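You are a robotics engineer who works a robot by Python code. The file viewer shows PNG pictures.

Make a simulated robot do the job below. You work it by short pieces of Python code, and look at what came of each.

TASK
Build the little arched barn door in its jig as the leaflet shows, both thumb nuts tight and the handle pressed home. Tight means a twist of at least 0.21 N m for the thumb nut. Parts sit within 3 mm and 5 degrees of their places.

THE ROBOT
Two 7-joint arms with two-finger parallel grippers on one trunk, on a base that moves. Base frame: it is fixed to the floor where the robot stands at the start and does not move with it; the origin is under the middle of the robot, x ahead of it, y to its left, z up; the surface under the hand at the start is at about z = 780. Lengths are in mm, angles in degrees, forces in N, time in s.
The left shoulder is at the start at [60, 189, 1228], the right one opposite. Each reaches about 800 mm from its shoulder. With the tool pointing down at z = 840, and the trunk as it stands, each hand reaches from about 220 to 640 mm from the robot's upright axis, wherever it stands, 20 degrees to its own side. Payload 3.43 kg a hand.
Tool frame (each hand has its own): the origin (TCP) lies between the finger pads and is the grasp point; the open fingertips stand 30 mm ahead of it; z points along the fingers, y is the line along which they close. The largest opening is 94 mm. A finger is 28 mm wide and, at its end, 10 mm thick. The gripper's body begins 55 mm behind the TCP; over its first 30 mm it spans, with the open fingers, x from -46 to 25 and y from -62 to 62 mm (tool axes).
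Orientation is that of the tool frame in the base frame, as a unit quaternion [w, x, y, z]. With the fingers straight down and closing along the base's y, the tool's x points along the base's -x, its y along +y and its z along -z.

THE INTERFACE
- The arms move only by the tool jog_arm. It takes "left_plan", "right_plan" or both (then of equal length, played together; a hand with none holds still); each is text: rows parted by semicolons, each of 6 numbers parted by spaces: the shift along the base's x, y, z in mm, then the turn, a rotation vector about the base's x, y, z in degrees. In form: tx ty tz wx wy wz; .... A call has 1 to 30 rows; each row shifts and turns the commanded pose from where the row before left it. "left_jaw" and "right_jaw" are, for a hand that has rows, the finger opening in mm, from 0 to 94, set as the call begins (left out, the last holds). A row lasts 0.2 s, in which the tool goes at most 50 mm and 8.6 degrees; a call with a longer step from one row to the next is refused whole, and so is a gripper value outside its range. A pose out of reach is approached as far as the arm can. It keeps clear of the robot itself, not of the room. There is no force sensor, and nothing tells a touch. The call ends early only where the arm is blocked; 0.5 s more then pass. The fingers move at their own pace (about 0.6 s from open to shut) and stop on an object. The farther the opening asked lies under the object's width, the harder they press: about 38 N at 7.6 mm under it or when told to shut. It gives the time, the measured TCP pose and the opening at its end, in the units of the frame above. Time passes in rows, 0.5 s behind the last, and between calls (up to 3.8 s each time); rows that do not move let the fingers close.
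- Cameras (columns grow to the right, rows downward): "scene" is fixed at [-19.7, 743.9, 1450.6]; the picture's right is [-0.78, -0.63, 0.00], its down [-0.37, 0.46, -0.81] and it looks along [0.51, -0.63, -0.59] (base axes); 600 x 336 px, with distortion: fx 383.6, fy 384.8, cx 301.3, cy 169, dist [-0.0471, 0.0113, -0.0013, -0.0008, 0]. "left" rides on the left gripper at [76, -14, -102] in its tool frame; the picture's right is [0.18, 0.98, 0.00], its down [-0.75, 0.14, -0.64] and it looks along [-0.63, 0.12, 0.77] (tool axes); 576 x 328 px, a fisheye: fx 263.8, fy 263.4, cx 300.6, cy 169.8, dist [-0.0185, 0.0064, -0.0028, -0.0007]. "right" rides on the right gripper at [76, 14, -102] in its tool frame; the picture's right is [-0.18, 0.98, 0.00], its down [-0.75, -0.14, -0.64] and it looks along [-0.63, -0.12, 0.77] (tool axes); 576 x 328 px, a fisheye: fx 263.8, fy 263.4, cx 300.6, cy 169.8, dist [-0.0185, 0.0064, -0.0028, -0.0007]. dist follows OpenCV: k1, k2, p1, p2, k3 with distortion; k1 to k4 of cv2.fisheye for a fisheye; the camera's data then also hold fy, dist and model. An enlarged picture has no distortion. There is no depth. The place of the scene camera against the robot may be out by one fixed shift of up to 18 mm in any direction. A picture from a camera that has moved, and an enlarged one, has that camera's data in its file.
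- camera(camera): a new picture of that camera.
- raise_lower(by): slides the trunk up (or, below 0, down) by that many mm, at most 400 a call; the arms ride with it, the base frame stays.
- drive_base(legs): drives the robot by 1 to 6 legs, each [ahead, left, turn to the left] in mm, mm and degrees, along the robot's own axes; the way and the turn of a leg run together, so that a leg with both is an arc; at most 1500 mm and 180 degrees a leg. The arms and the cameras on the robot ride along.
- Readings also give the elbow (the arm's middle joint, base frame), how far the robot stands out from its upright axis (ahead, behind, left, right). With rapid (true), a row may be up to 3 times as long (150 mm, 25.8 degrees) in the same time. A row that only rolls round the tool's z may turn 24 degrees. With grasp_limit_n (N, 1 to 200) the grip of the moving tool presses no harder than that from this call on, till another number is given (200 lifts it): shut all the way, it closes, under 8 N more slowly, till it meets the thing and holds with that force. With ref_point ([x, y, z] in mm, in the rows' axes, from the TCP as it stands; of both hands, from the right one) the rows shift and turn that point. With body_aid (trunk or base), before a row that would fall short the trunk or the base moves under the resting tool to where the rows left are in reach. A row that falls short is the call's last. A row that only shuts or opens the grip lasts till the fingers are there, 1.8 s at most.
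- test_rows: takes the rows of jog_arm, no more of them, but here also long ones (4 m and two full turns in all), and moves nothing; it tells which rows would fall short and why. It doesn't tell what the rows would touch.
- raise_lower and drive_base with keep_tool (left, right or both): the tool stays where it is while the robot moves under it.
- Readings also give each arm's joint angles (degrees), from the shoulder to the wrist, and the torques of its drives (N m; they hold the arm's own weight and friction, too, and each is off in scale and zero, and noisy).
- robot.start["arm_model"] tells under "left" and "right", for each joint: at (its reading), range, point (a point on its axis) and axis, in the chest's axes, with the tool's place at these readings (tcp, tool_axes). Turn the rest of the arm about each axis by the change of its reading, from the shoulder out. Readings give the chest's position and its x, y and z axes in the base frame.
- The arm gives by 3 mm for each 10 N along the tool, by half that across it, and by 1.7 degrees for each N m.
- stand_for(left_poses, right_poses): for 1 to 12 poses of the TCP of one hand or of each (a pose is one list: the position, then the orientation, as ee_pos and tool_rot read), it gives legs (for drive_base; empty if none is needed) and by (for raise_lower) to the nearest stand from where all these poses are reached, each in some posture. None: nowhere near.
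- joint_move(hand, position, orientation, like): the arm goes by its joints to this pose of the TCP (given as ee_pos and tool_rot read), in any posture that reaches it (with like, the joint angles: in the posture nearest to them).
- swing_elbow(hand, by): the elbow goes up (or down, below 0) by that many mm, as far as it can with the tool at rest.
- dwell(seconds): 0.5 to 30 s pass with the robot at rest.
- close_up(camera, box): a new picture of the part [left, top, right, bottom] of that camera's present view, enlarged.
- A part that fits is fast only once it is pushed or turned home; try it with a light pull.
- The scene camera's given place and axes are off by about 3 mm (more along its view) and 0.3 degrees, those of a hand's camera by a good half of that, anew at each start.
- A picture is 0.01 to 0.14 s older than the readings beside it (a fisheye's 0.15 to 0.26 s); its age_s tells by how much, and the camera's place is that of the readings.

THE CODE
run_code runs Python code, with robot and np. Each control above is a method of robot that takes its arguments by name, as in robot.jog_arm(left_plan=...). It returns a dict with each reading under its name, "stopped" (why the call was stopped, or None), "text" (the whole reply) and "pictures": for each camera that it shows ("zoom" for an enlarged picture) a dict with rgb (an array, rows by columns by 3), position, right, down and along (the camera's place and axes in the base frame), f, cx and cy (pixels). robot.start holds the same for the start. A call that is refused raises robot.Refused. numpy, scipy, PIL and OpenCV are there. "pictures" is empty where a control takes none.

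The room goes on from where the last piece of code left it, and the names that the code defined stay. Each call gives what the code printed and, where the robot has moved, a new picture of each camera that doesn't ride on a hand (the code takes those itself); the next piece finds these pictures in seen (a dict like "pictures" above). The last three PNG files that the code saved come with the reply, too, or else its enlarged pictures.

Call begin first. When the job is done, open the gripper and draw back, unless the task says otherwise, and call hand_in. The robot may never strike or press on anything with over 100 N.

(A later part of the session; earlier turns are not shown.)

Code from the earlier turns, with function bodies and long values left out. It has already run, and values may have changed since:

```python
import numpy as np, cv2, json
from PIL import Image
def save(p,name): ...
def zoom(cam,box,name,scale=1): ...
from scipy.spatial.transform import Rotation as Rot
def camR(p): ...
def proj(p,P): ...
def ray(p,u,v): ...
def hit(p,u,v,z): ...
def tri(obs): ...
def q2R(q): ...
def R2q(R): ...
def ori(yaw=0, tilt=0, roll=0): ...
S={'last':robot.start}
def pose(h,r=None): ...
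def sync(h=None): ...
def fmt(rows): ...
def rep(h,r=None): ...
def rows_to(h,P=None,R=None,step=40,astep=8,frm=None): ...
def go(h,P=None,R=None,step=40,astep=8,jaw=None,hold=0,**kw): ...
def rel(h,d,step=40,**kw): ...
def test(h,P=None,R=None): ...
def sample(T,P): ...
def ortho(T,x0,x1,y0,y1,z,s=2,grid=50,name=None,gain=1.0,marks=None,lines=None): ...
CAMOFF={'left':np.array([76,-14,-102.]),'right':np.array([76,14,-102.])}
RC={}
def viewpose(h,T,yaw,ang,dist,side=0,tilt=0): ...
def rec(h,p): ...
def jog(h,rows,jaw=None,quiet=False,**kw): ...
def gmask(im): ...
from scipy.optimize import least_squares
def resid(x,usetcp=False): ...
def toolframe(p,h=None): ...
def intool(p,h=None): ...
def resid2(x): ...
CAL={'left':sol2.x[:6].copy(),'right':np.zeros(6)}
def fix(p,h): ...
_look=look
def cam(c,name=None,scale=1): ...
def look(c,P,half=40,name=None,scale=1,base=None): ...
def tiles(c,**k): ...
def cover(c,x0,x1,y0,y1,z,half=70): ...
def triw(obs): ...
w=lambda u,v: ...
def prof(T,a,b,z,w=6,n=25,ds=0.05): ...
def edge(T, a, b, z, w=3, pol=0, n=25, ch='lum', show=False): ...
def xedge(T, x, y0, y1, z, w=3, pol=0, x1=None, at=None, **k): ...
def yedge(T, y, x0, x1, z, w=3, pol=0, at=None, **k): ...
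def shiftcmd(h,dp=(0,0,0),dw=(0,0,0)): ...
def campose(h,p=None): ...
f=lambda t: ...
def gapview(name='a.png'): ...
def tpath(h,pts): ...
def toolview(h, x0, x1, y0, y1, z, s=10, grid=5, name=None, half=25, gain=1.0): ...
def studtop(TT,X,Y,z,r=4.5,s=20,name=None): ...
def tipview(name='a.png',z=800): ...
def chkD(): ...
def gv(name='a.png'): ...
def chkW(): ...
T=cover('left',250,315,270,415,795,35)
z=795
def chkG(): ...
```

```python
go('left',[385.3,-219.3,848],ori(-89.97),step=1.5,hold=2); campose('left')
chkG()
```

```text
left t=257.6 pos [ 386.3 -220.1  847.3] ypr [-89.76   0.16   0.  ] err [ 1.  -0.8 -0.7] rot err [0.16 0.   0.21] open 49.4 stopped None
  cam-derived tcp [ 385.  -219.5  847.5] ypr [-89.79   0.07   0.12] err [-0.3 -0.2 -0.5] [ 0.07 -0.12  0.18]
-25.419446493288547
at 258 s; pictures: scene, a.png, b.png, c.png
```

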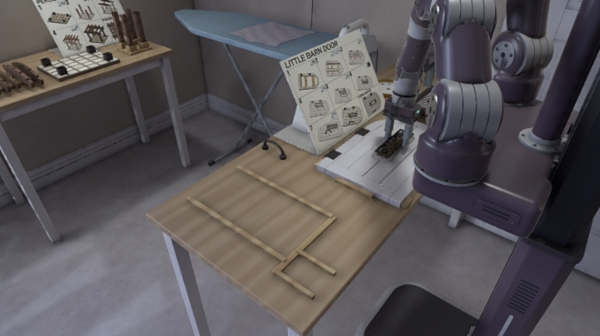

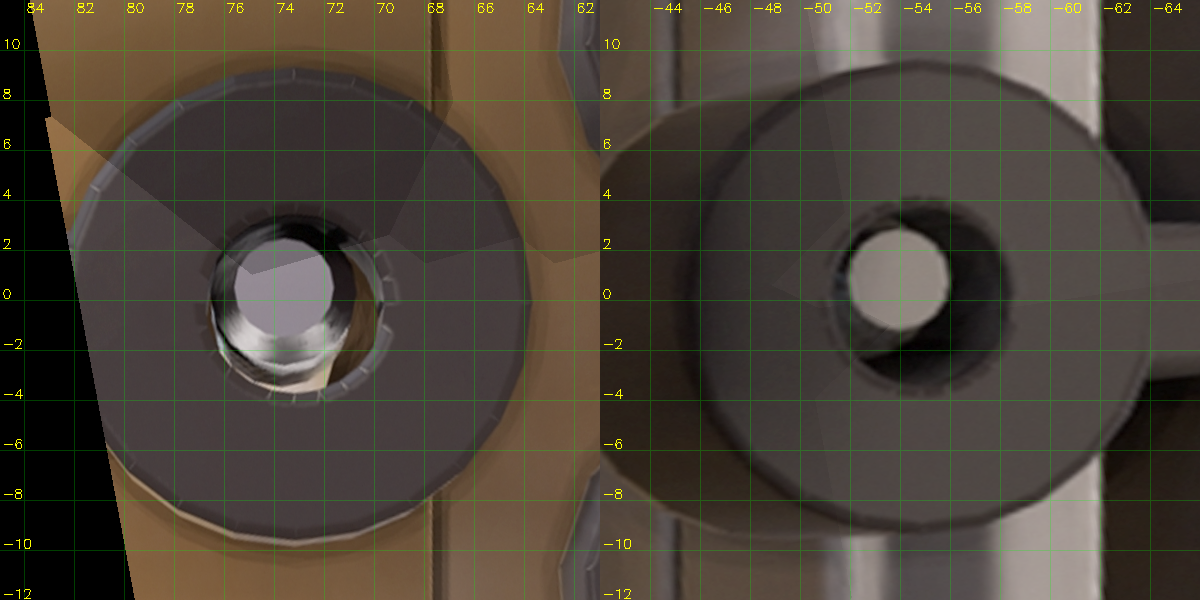

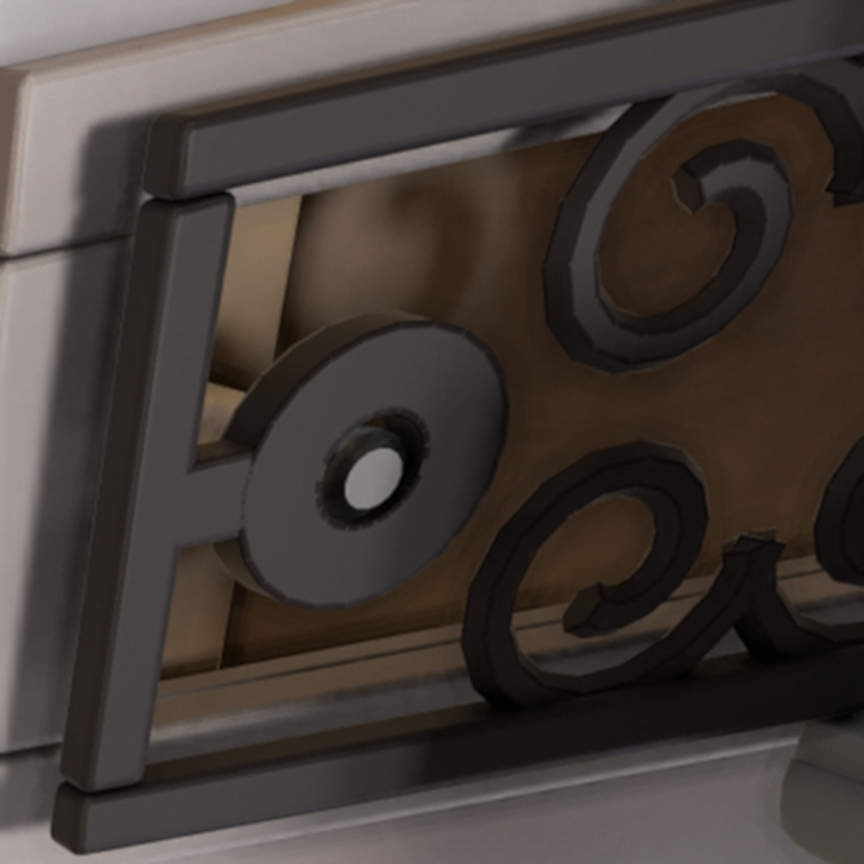

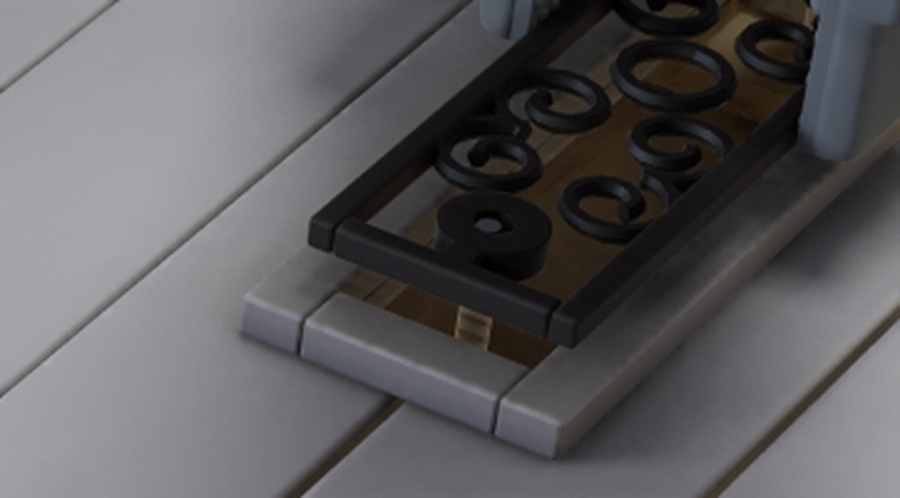

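```python
go('left',[385.6,-219.2,838.7],step=1.5,hold=2); campose('left')
jog('left',[[0]*6]*4,jaw=58)
rel('left',[0,0,40],step=10,hold=1)
go('left',[398,-190,885],ori(-90),jaw=94,hold=3); campose('left')
T=cover('left',345,425,-305,-115,813,45)
ortho(T,335,435,-320,-105,813,s=6,grid=10,name='a.png');
look('right',[386,-274,815],35,'b.png',1.5)
sb=cam('scene'); v=look('scene',[385,-146,815],40,'c.png',1.5,base=sb)
```

```text
left t=259.5 pos [ 385.8 -220.3  839.6] ypr [-89.84  -0.16   0.16] err [ 0.2 -1.1  0.9] rot err [-0.16 -0.16  0.13] open 49.4 stopped None
  cam-derived tcp [ 386.5 -220.7  837.5] ypr [-89.79   0.     0.27] err [ 0.9 -1.5 -1.2] [ 0.   -0.27  0.18]
left t=261.1 pos [ 385.5 -220.9  838.5] ypr [-89.84   0.08   0.08] err [-0.1 -1.7 -0.2] rot err [ 0.08 -0.08  0.13] open 57.6 stopped None
left t=262.3 pos [ 383.1 -221.   879.4] ypr [-89.84  -0.08   0.08] err [-2.5 -1.8  0.7] rot err [-0.08 -0.08  0.13] open 57.6 stopped None
left t=263.2 pos [ 395.9 -193.4  883.9] ypr [-89.84   0.08   0.08] err [-2.1 -3.4 -1.1] rot err [ 0.08 -0.08  0.16] open 93.5 stopped None
  cam-derived tcp [ 394.7 -193.5  884.5] ypr [-89.78   0.07   0.19] err [-3.3 -3.5 -0.5] [ 0.07 -0.19  0.22]
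at 263 s; pictures: scene, a.png, b.png, c.png
```

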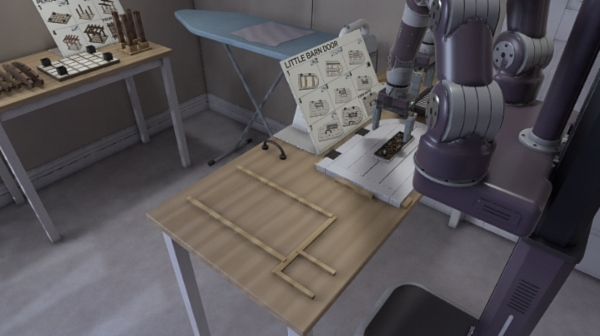

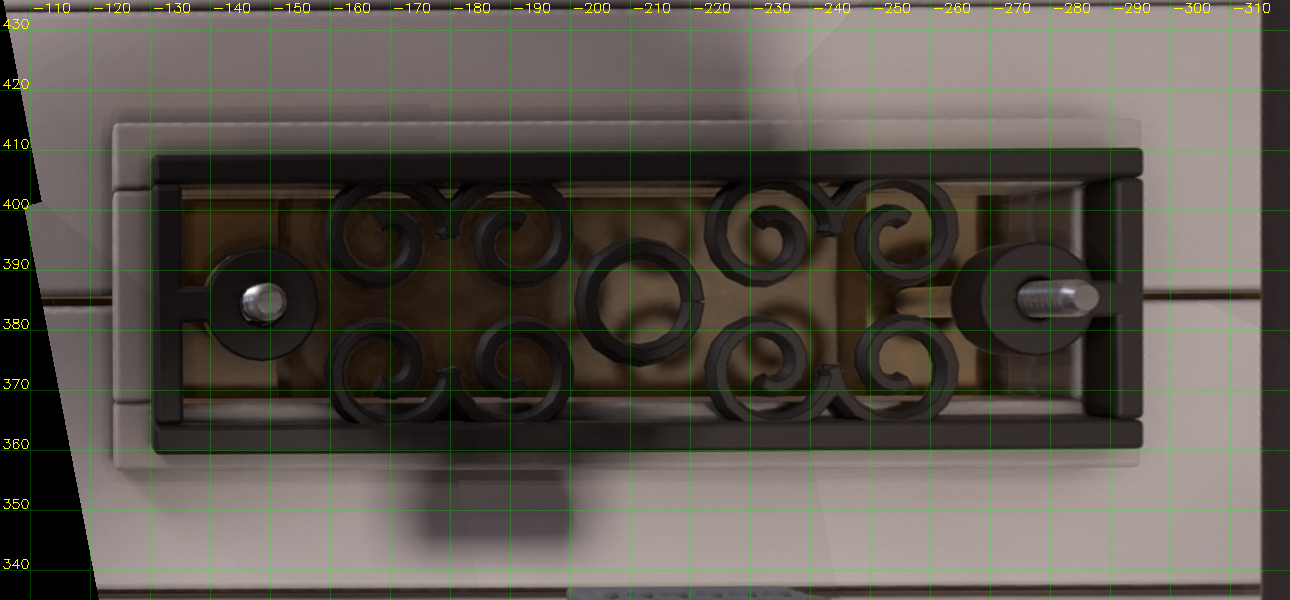

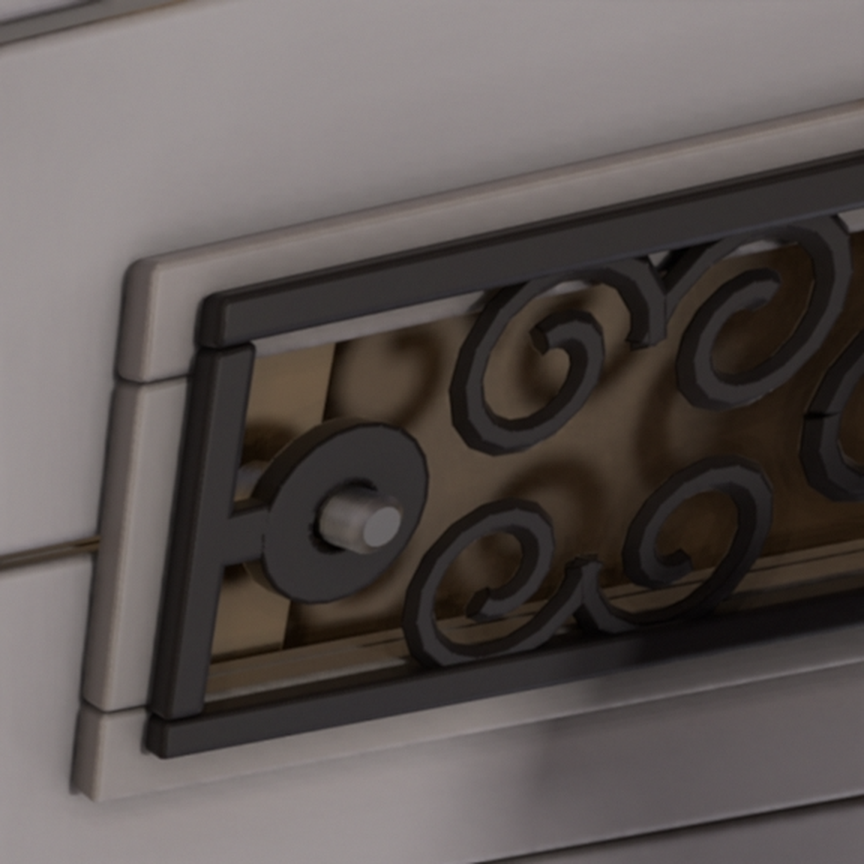

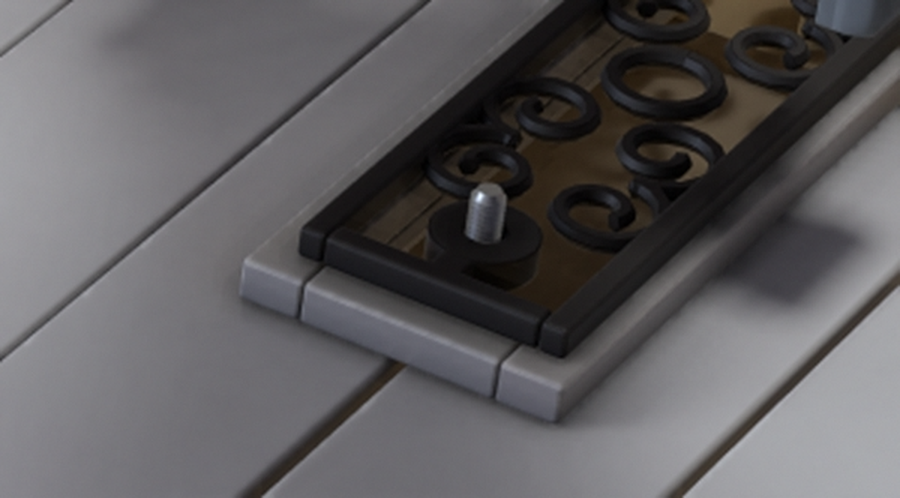

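```python
go('left',[400,60,900],ori(-90))
sb=cam('scene')
a=look('scene',[462,-435,792],45,base=sb); b=look('scene',[328,-428,792],45,base=sb)
Image.fromarray(np.vstack([a['rgb'],b['rgb']])).resize((1200,1344),Image.LANCZOS).save('a.png')
go('right',[400,-445,900],ori(0),hold=3); campose('right')
n1=look('right',[468,-435,790],25); n2=look('right',[333,-428,790],25)
g=lambda im,k=0.55:(255*(im/255.)**k).astype(np.uint8)
Image.fromarray(np.hstack([g(n1['rgb']),g(n2['rgb'])])).save('b.png')
T=cover('right',310,490,-470,-400,795,45)
ortho(T,300,510,-500,-380,795,s=5,grid=10,name='c.png',gain=1.5);
```

```text
left t=265.1 pos [399.5  60.4 896.9] ypr [-89.84  -0.16   0.16] err [-0.5  0.4 -3.1] rot err [-0.16 -0.16  0.16] open 93.5 stopped None
right t=266.2 pos [ 401.2 -443.8  900.5] ypr [0.11 0.   0.  ] err [1.2 1.2 0.5] rot err [-0.    0.    0.11] open 94.1 stopped None
  cam-derived tcp [ 400.  -442.3  901.2] ypr [ 0.33 -0.06  0.  ] err [-0.   2.7  1.2] [ 0.   -0.06  0.33]
at 266 s; pictures: scene, a.png, b.png, c.png
```

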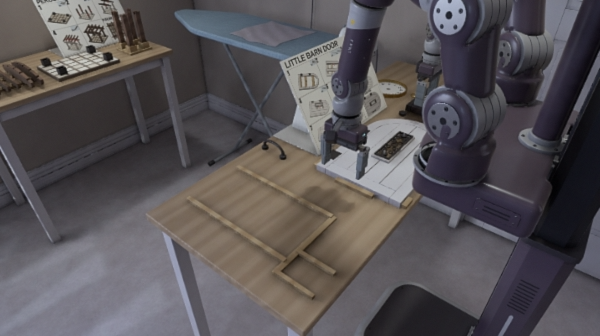

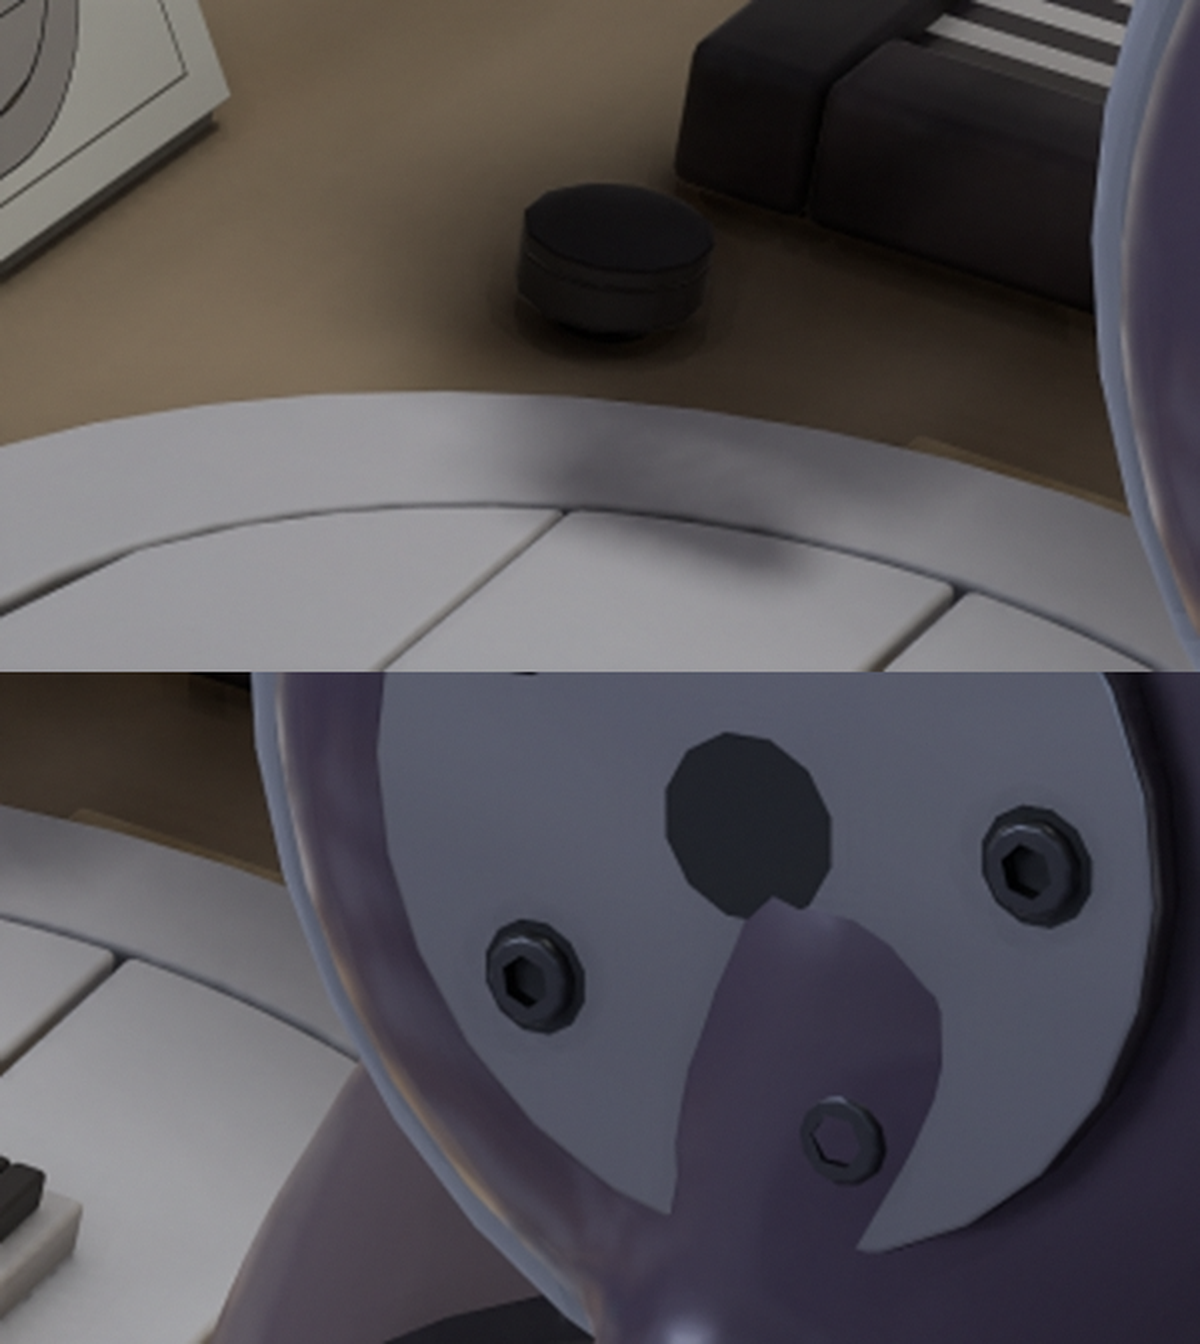

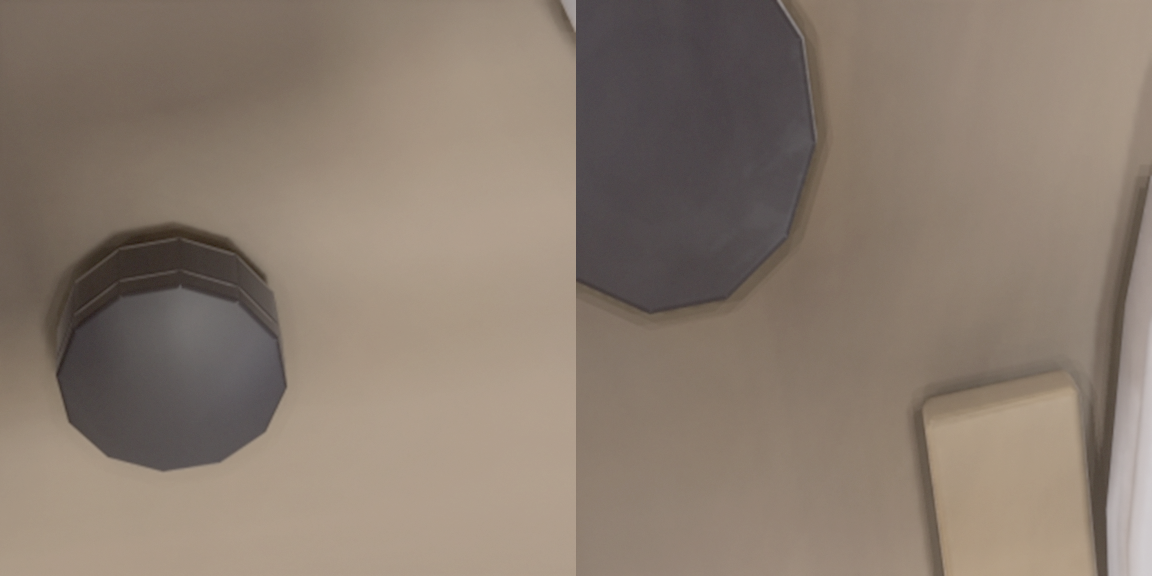

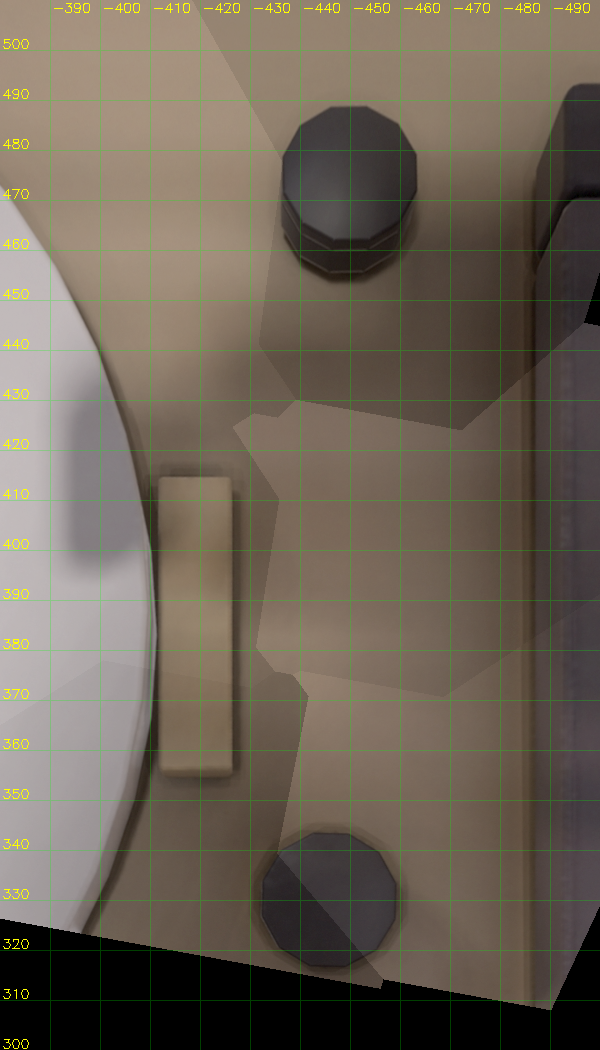

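```python
go('left',[380,160,900],ori(-90))
shiftcmd('right',(0.3,1.8,0.9),(0,0,0.2))
G=np.array([385,-211,813.]); VR=[]
go('right',[400,-300,920],ori(0))
for yaw,ang,dist in [(0,22,200),(60,22,200),(120,22,200),(120,25,270),(0,25,280),(-60,22,200),(-120,22,200),(-120,25,260)]:
    P,R=viewpose('right',G,yaw,ang,dist)
    r=go('right',P,R,hold=3)
    v=_look('right',G,75); v['tcp'],v['R']=pose('right'); VR.append(v)
RC['right']=Rot.from_matrix([camR(v)@v['R'].as_matrix() for v in VR]).mean().as_matrix(); print(RC['right'])
ims=[ortho(v,350,420,-290,-130,813,s=3.5,grid=25,gain=1.3) for v in VR]
Image.fromarray(np.vstack([np.hstack(ims[i:i+2]) for i in range(0,8,2)])).save('b.png')
go('right',[400,-300,920],ori(0),hold=2)
FVR=[]; ims=[]
for op in (94,40):
    r=jog('right',[[0]*6]*4,jaw=op,quiet=True); o=r['right_opening']; b=cam('right'); O,Rt=b['O'],b['Rt']
    row=[]
    for sg in (-1,1):
        v=_look('right',O+Rt@np.array([4,sg*o/2,24]),20,base=b); vt=intool(v); FVR.append((o,sg,vt))
        im=g(v['rgb'],0.6).copy()
        for X in ([13.8,sg*(o/2+.8),30],[-13.8,sg*(o/2+.8),30]):
            u=proj(vt,np.array(X)); cv2.drawMarker(im,(int(round(u[0])),int(round(u[1]))),(255,0,0),cv2.MARKER_CROSS,12,1); print(o,sg,np.round(u))
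        row.append(im)
    ims.append(np.vstack(row))
Image.fromarray(np.hstack(ims)).save('a.png')
```

```text
left t=267.2 pos [379.5 162.4 899.5] ypr [-89.68  -0.16   0.16] err [-0.5  2.4 -0.5] rot err [-0.16 -0.16  0.32] open 93.5 stopped None
right t=268.5 pos [ 400.  -298.   918.9] ypr [ 0.   -0.11 -0.11] err [-0.   2.  -1.1] rot err [-0.11 -0.11  0.  ] open 94.1 stopped None
right t=270.3 pos [ 383.8 -223.5  896.3] ypr [0.11 0.   0.  ] err [-2.3  1.5 -0.1] rot err [ 0.   -0.    0.11] open 94.1 stopped None
right t=272.6 pos [ 397.4 -215.7  894.8] ypr [59.75  0.11 -0.2 ] err [-0.3  1.4 -1.6] rot err [-0.2  -0.11 -0.25] open 94.1 stopped None
right t=274.9 pos [ 396.2 -202.6  895.6] ypr [119.74  -0.2    0.12] err [-0.4  0.5 -0.8] rot err [ 0.11  0.2  -0.26] open 94.1 stopped None
right t=276.0 pos [ 415.6 -235.1  957.2] ypr [119.74  -0.2    0.12] err [-0.6  1.9  1.5] rot err [ 0.11  0.2  -0.26] open 94.1 stopped None
right t=279.7 pos [ 342.5 -224.1  963.5] ypr [-0.34 -0.   -0.11] err [-0.2  0.9 -1.3] rot err [-0.11  0.   -0.34] open 94.1 stopped None
right t=282.0 pos [ 372.2 -217.3  896.3] ypr [-60.16   0.14  -0.21] err [-1.2  1.6 -0.1] rot err [ 0.02  0.26 -0.16] open 94.1 stopped None
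right t=284.3 pos [ 372.2 -203.3  896.9] ypr [-120.25   -0.3    -0.17] err [-0.1  1.6  0.5] rot err [-0.17  0.3  -0.25] open 94.1 stopped None
right t=285.4 pos [ 388.8 -173.7  944.9] ypr [-120.     -0.3    -0.17] err [-1.   1.  -1.7] rot err [-0.17  0.3   0.  ] open 94.1 stopped None
[[-0.18399668  0.98292662 -0.00069249]
 [-0.75337841 -0.14147937 -0.64218733]
 [-0.63132099 -0.11763863  0.76654743]]
right t=289.1 pos [ 401.8 -299.7  918.8] ypr [0.   0.   0.34] err [ 1.8  0.3 -1.2] rot err [ 0.34  0.   -0.  ] open 94.1 stopped None
94.1 -1 [266. 154.]
94.1 -1 [394. 438.]
94.1 1 [259. 160.]
94.1 1 [252. 457.]
40.5 -1 [263. 144.]
40.5 -1 [359. 448.]
40.5 1 [264. 142.]
40.5 1 [298. 455.]
at 291 s; pictures: scene, b.png, a.png
```

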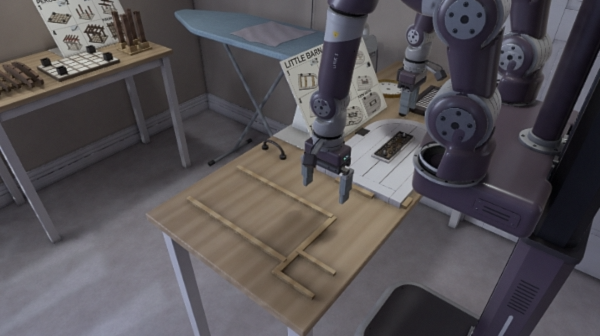

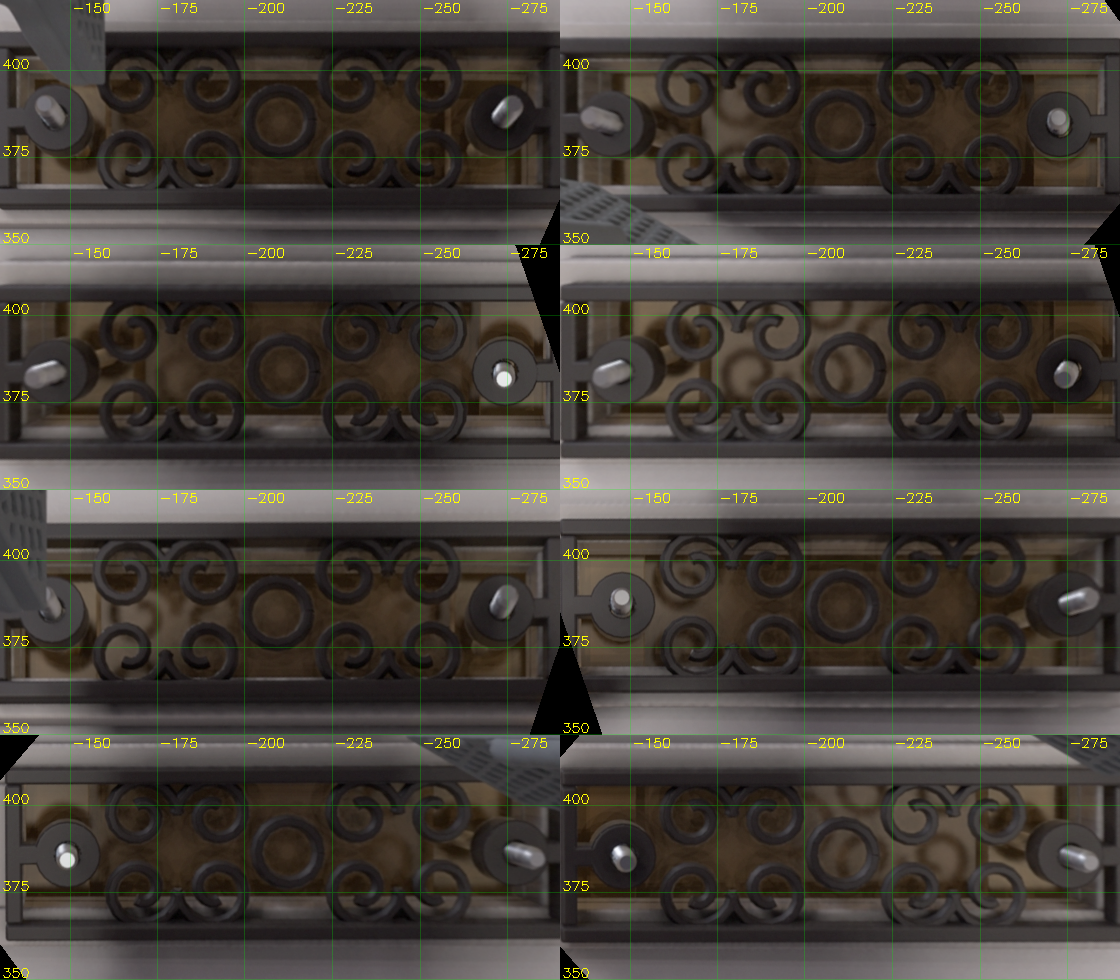

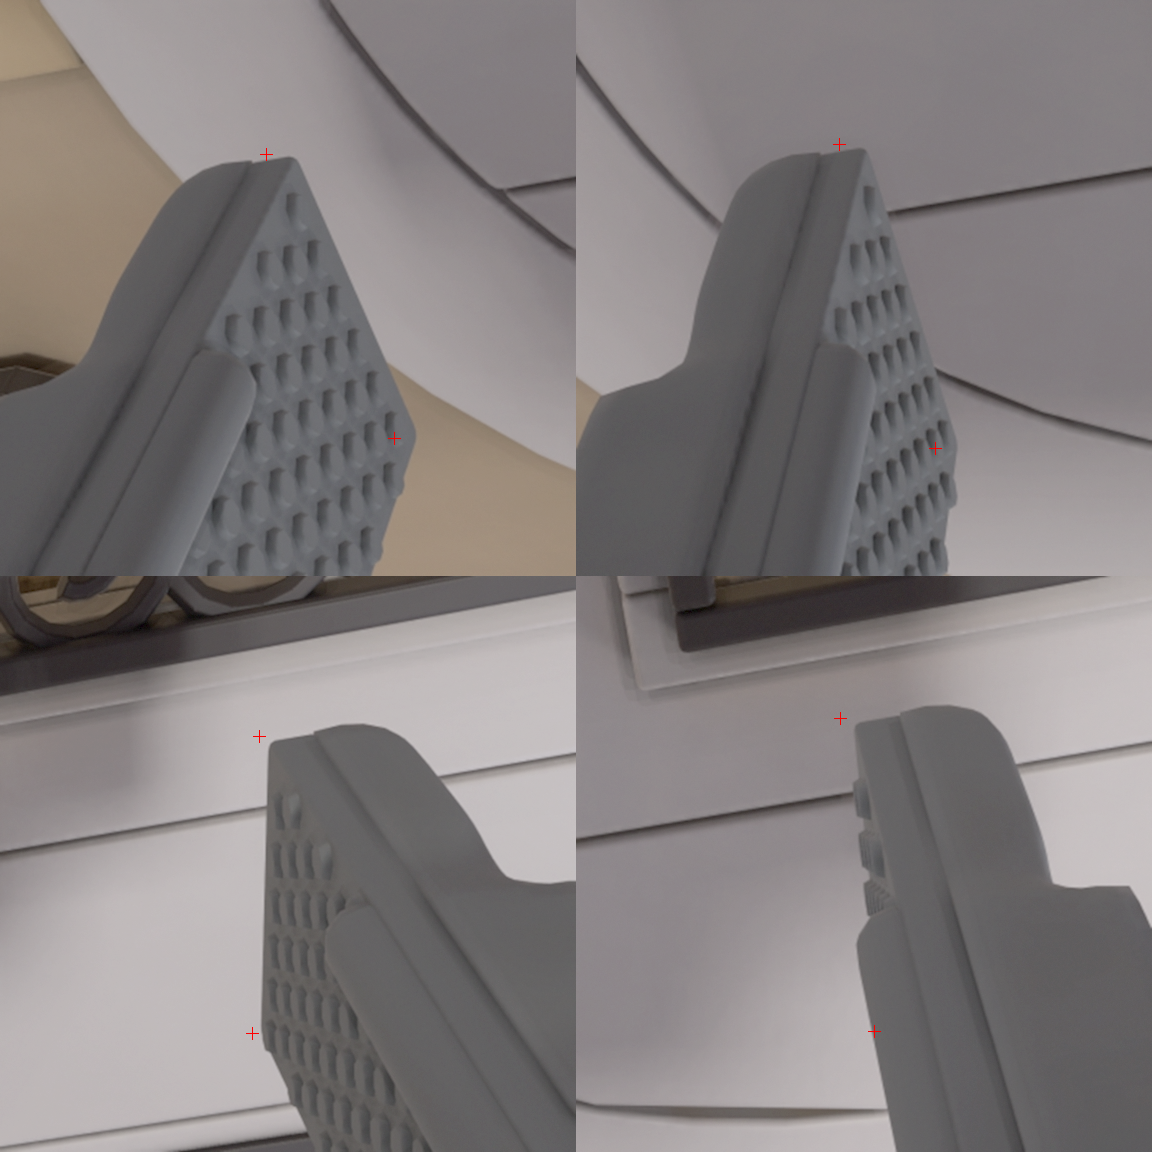

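```python
foR=[(0,1,295,156),(0,-1,416,437),(1,1,269,165),(1,-1,261,467),(2,1,290,148),(2,-1,382,448),(3,1,279,147)]
def gm2(im):
    return (gmask(im)*np.clip((110-cv2.GaussianBlur(im.astype(np.float32).mean(-1),(0,0),1))/30,0,1)).astype(np.float32)
obsR=[]; s=8; zg=811
centR=[(385,-178),(385,-211),(385,-243)]
for k,(cx_,cy_) in enumerate(centR):
    hw=12 if k==1 else 14
    ref=gm2(ortho(VR[4],cx_-hw,cx_+hw,cy_-hw,cy_+hw,zg,s=s,grid=0))
    for i,v in enumerate(VR):
        im=gm2(ortho(v,cx_-hw-5,cx_+hw+5,cy_-hw-5,cy_+hw+5,zg,s=s,grid=0))
        m=cv2.matchTemplate(im,ref,cv2.TM_CCOEFF_NORMED); _,mx,_,loc=cv2.minMaxLoc(m)
        dx=-(loc[1]/s-5); dy=-(loc[0]/s-5); print(round(mx,2),dx,dy,end=' | ')
        if mx>0.55: obsR.append((k,i,np.array([cx_+dx,cy_+dy,zg])))
    print()
def residR(x):
    out=[]
    for k,i,Pw in obsR:
        v=VR[i]; Rt=camR(v).T@RC['right']; d=Pw-v['position']; d/=np.linalg.norm(d)
        o=v['position']+Rt@x[:3]; d=Rt@Rot.from_rotvec(x[3:6],degrees=True).apply(Rt.T@d)
        X=x[6+3*k:9+3*k]; e=o+d*(X[2]-o[2])/d[2]-X; out+=list(e[:2]/0.9)
    for i,sx,u,v_ in foR:
        o,sg,vt=FVR[i]; d=Rot.from_rotvec(x[3:6],degrees=True).apply(ray(vt,u,v_)); O=CAMOFF['right']+x[:3]
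        X=np.array([sx*13.82,sg*(o/2+0.81),30]); out+=list(np.cross(X-O,d)/(0.15 if sx>0 else 0.3))
    return np.r_[out,x[:3]/1.5,x[3:6]/0.17]
solR=least_squares(residR,np.r_[np.zeros(6),np.array([[a,b,zg] for a,b in centR]).ravel()]); print(np.round(solR.x,2)); print(np.round(np.sqrt(np.diag(np.linalg.inv(solR.jac.T@solR.jac))),2)); print(np.round(solR.fun,1))
CAL['right']=solR.x[:6].copy()
```

```text
0.9 0.5 -0.875 | 0.87 -1.25 0.125 | 0.82 -2.25 -1.0 | 0.86 -2.125 -2.625 | 1.0 -0.0 -0.0 | 0.93 1.5 -2.625 | 0.85 0.25 -4.125 | 0.86 -0.25 -2.75 | 
0.92 0.375 -0.75 | 0.84 -1.5 0.25 | 0.79 -2.5 -1.0 | 0.8 -2.125 -2.625 | 1.0 -0.0 -0.0 | 0.89 1.5 -2.375 | 0.85 0.25 -3.875 | 0.84 -0.375 -2.625 | 
0.93 0.25 -0.625 | 0.87 -1.625 0.5 | 0.8 -2.75 -0.875 | 0.77 -2.5 -2.25 | 1.0 -0.0 -0.0 | 0.89 1.25 -2.25 | 0.84 0.125 -3.875 | 0.81 -0.625 -2.5 | 
[   1.72   -1.05   -1.67    0.1    -0.08   -0.01  384.41 -179.77  811.93  384.34 -212.81  811.82  384.15 -244.79  812.09]
[0.35 0.31 0.31 0.1  0.14 0.09 0.32 0.34 0.93 0.32 0.32 0.93 0.33 0.35 0.93]
[-0.  -0.4 -0.1  0.5  0.   0.7  0.2 -0.9 -0.4  0.5  0.4 -0.5  0.3 -0.7 -0.4  0.8 -0.  -0.3 -0.2  0.5 -0.2  0.6  0.3 -1.  -0.2  0.4  0.5 -0.4  0.3 -0.5 -0.5  0.7 -0.
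 -0.4 -0.2  0.5 -0.1  0.5  0.1 -0.8 -0.1  0.3  0.4 -0.3  0.5 -0.6 -0.5  0.9 -0.   0.1  0.1  0.6  0.   0.4  0.3  0.8 -0.1  0.  -2.2  0.6 -1.  -0.2 -0.5 -0.3 -0.3 -0.3
  0.6  0.5  0.3  1.1 -0.7 -1.1  0.6 -0.5 -0.1]
at 291 s; pictures: none, as the robot has not moved
```

```python
go('right',[345,-446,870],ori(0),jaw=44,hold=3); campose('right')
NA=look('right',[330,-446,797],24); i1=ortho(NA,308,352,-468,-424,797,s=14,grid=5,gain=1.7); print(NA['position'])
go('right',[330,-446,870],ori(90)); go('right',[330,-446,845],step=10,hold=3); campose('right')
NB=look('right',[330,-446,797],24); i2=ortho(NB,308,352,-468,-424,797,s=14,grid=5,gain=1.7); print(NB['position'])
Image.fromarray(np.hstack([i1,i2])).save('a.png')
```

```text
right t=293.1 pos [ 346.4 -447.1  867. ] ypr [ 0.   -0.23 -0.11] err [ 1.4 -1.1 -3. ] rot err [-0.11 -0.23 -0.  ] open 44.7 stopped None
  cam-derived tcp [ 344.8 -445.9  868.3] ypr [-0.09 -0.22 -0.08] err [-0.2  0.1 -1.7] [-0.08 -0.22 -0.09]
[ 266.67488608 -432.64865092  971.66650381]
right t=295.9 pos [ 331.  -446.3  868.9] ypr [89.84 -0.08  0.24] err [ 1.  -0.3 -1.1] rot err [ 0.08  0.24 -0.16] open 44.7 stopped None
right t=297.2 pos [ 329.9 -446.   843.4] ypr [89.68 -0.08  0.24] err [-0.1 -0.  -1.6] rot err [ 0.08  0.24 -0.32] open 44.7 stopped None
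  cam-derived tcp [ 329.9 -446.5  844. ] ypr [89.71 -0.13  0.16] err [-0.1 -0.5 -1. ] [ 0.13  0.16 -0.29]
[ 316.84983493 -524.4259454   947.56489664]
at 297 s; pictures: scene, a.png
```

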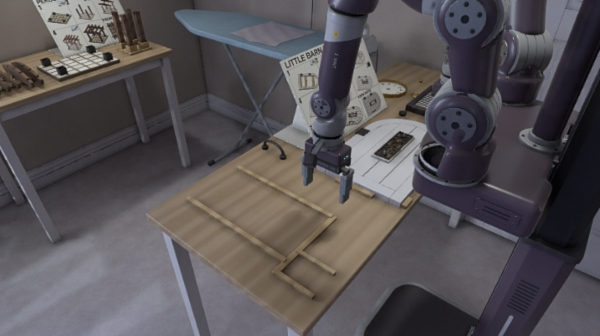

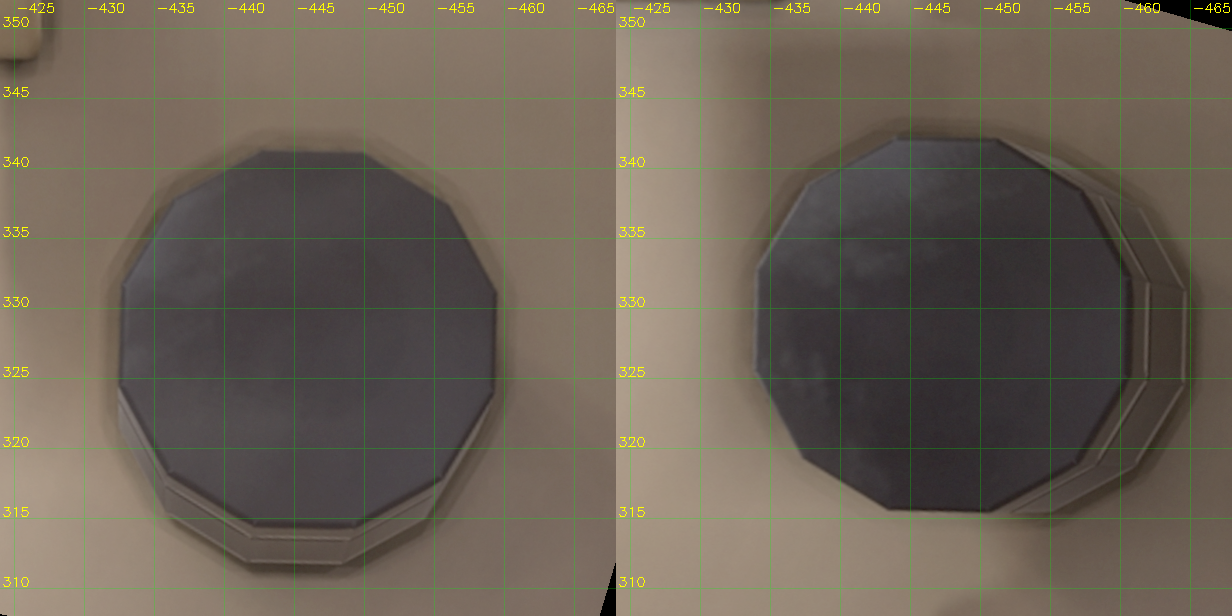

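```python
go('right',[328.9,-445.6,815.8],ori(89.0),step=6,hold=3); campose('right')
TT=toolview('right',-25,25,-22,22,-21,s=14,grid=5,half=30); i1=ortho(TT,-25,25,-22,22,-21,s=14,grid=5,gain=1.7)
jog('right',[[0]*6]*5,jaw=15); campose('right')
rel('right',[0,0,55],step=10,hold=2)
TT=toolview('right',-25,25,-22,22,-21,half=30); i2=ortho(TT,-25,25,-22,22,-21,s=14,grid=5,gain=1.7)
Image.fromarray(np.hstack([i1,i2])).save('a.png')
```

```text
right t=298.9 pos [ 329.8 -444.8  815.9] ypr [88.7  -0.08  0.24] err [0.9 0.8 0.1] rot err [ 0.08  0.24 -0.3 ] open 44.7 stopped None
  cam-derived tcp [ 328.1 -444.7  816.7] ypr [88.67  0.15  0.13] err [-0.8  0.9  0.9] [-0.14  0.13 -0.33]
right t=300.3 pos [ 330.  -444.5  815.8] ypr [88.7  -0.08  0.24] err [1.1 1.1 0. ] rot err [ 0.08  0.24 -0.3 ] open 26.8 stopped None
  cam-derived tcp [ 328.3 -444.4  816.6] ypr [88.67  0.11  0.17] err [-0.6  1.2  0.8] [-0.11  0.17 -0.33]
right t=302.3 pos [ 330.  -444.3  870.9] ypr [88.7  -0.08  0.24] err [1.1 1.3 0.1] rot err [ 0.08  0.24 -0.3 ] open 26.8 stopped None
at 302 s; pictures: scene, a.png
```

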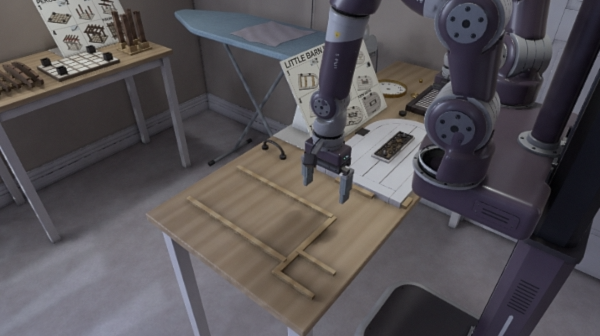

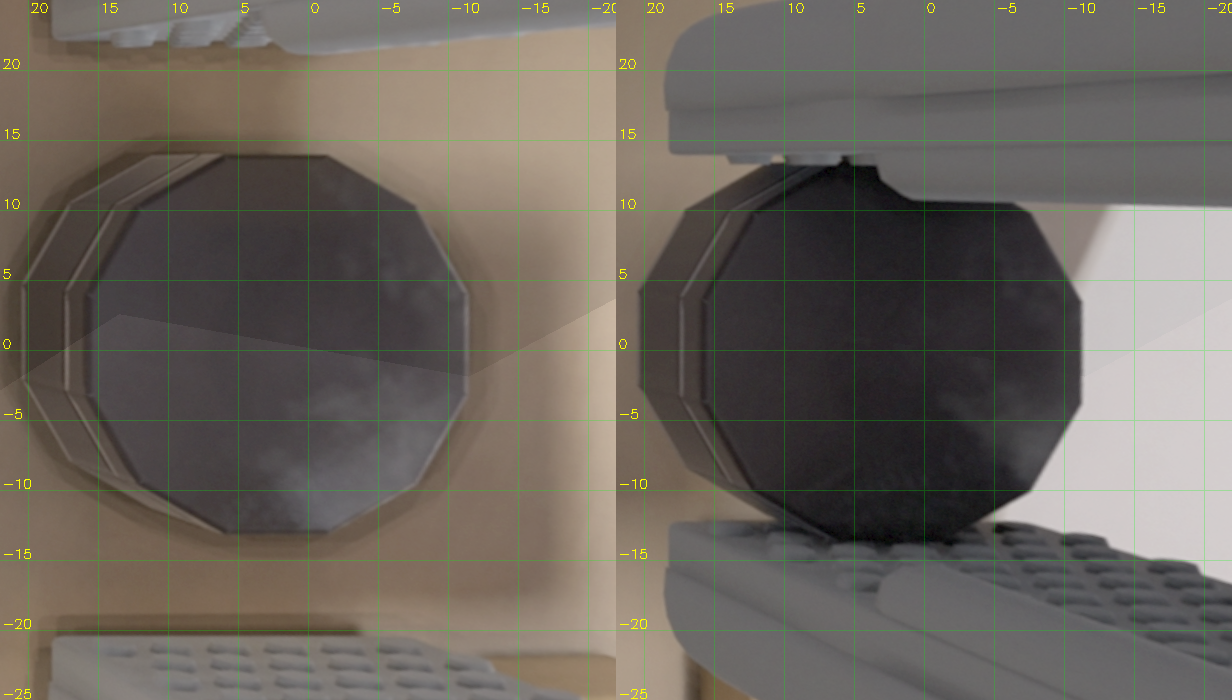

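```python
RL=ori(-90,-35); PL=np.array([385,15,942.])-RL.apply(CAMOFF['left']); print(PL)
tpath('left',[([400,0,905],RL),(PL,None)])
go('left',[400,0,905],RL); go('left',PL,hold=2)
S2=np.array([385.,-275.5,822]); S1=np.array([385.,-147.5,822])
go('right',[385,-330,880],ori(0))
go('right',[386.5,-275.5,865],hold=3); campose('right')
v=look('left',[385,-275.5,828],26,'a.png',1.8); print(v['position'])
sb=cam('scene'); v2=look('scene',[385,-275.5,828],40,'b.png',1.5,base=sb)
```

```text
[ 399.         -105.76035187  902.03830065]
8 every row is in reach
left t=303.7 pos [399.5   0.3 906.9] ypr [-89.9  -34.8    0.22] err [-0.5  0.3  1.9] rot err [ 0.2  -0.18  0.23] open 93.5 stopped None
left t=304.8 pos [ 396.4 -107.5  903.5] ypr [-89.81 -34.82   0.19] err [-2.6 -1.7  1.5] rot err [ 0.18 -0.16  0.31] open 93.5 stopped None
right t=307.7 pos [ 385.3 -330.4  878.7] ypr [-0.57  0.23  0.23] err [ 0.3 -0.4 -1.3] rot err [ 0.23  0.23 -0.57] open 26.8 stopped None
right t=308.7 pos [ 386.3 -274.9  866.2] ypr [-0.46  0.23  0.23] err [-0.2  0.6  1.2] rot err [ 0.23  0.23 -0.46] open 26.8 stopped None
  cam-derived tcp [ 387.2 -274.   867.7] ypr [-0.43  0.09  0.29] err [0.7 1.5 2.7] [ 0.29  0.09 -0.43]
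[380.30937283  14.68895888 942.34371618]
at 309 s; pictures: scene, a.png, b.png
```

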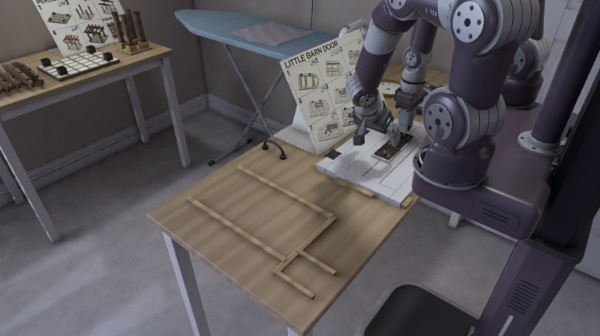

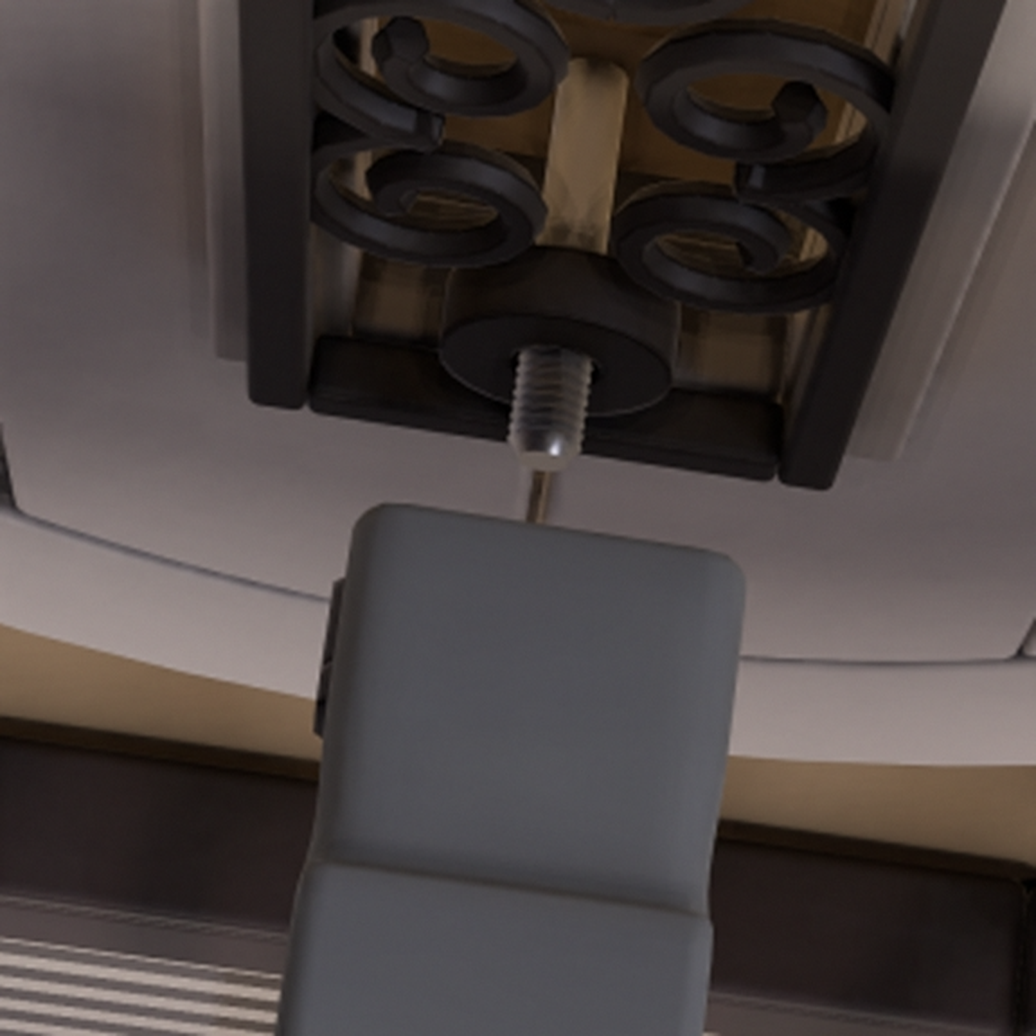

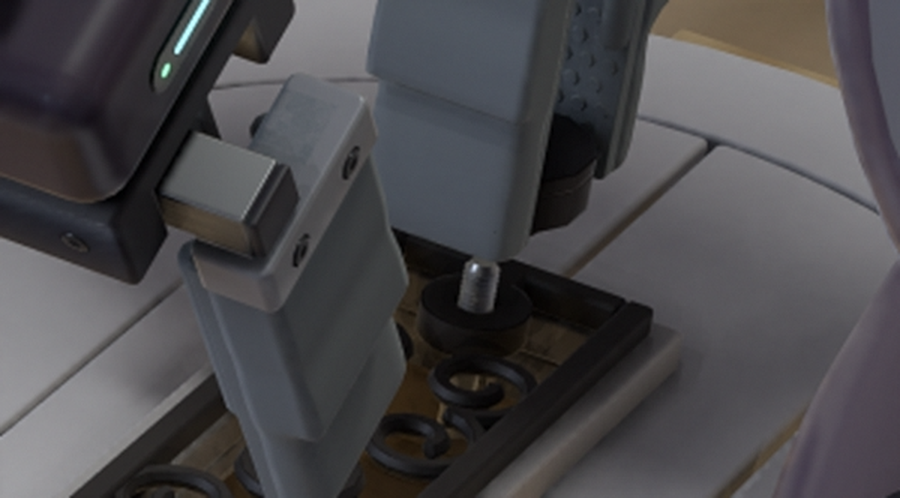

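```python
def sideview(T,yp,x0,x1,z0,z1,s=14,grid=2,gain=1.6,lab=4):
    xs=x0+(np.arange(int((x1-x0)*s))+0.5)/s; zs=z1-(np.arange(int((z1-z0)*s))+0.5)/s
    Z,X=np.meshgrid(zs,xs,indexing='ij'); im=sample(T,np.stack([X,np.full_like(X,yp),Z],-1))
    im=np.ascontiguousarray((255*(im/255.)**(1/gain)).astype(np.uint8)); ov=im.copy()
    for x in np.arange(np.ceil(x0/grid)*grid,x1,grid):
        c=int(round((x-x0)*s-.5)); cv2.line(ov,(c,0),(c,im.shape[0]),(0,255,0),1)
    for z in np.arange(np.ceil(z0/grid)*grid,z1,grid):
        r=int(round((z1-z)*s-.5)); cv2.line(ov,(0,r),(im.shape[1],r),(0,255,0),1)
    im=(0.85*im+0.15*ov).astype(np.uint8)
    for x in np.arange(np.ceil(x0/lab)*lab,x1,lab): cv2.putText(im,str(int(x)),(int((x-x0)*s)+1,12),0,0.42,(255,255,0),1)
    for z in np.arange(np.ceil(z0/lab)*lab,z1,lab): cv2.putText(im,str(int(z)),(1,int((z1-z)*s)-1),0,0.42,(255,255,0),1)
    return im
i1=sideview(v,-275.5,364,406,802,852)
go('right',None,ori(90),hold=3); campose('right')
v=look('left',[385,-275.5,828],26); i2=sideview(v,-275.5,364,406,802,852)
Image.fromarray(np.hstack([i1,i2])).save('a.png')
go('right',None,ori(150),hold=1); r=S['last']; print([l for l in r['text'].split('\n') if 'allow' in l], r['right_joint angles'],r['right_joint torques'])
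```

```text
right t=311.8 pos [ 388.2 -274.9  865.2] ypr [89.51  0.16  0.16] err [1.7 0.6 0.2] rot err [-0.16  0.16 -0.49] open 26.8 stopped None
  cam-derived tcp [ 387.  -274.   866.2] ypr [89.53  0.09  0.06] err [0.5 1.5 1.2] [-0.09  0.06 -0.47]
right t=313.8 pos [ 386.7 -276.2  866.3] ypr [149.73  -0.11   0.03] err [ 0.2 -0.7  1.3] rot err [ 0.03  0.11 -0.27] open 26.8 stopped None
["right joints allow a turn about the tool's z of: [360.0, -180.0]"] [6.1, 17.1, 43.7, 114.4, -0.4, 5.0, -155.9] [0.2, -9.67, -6.74, -1.46, 0.02, -0.13, 0.01]
at 314 s; pictures: scene, a.png
```

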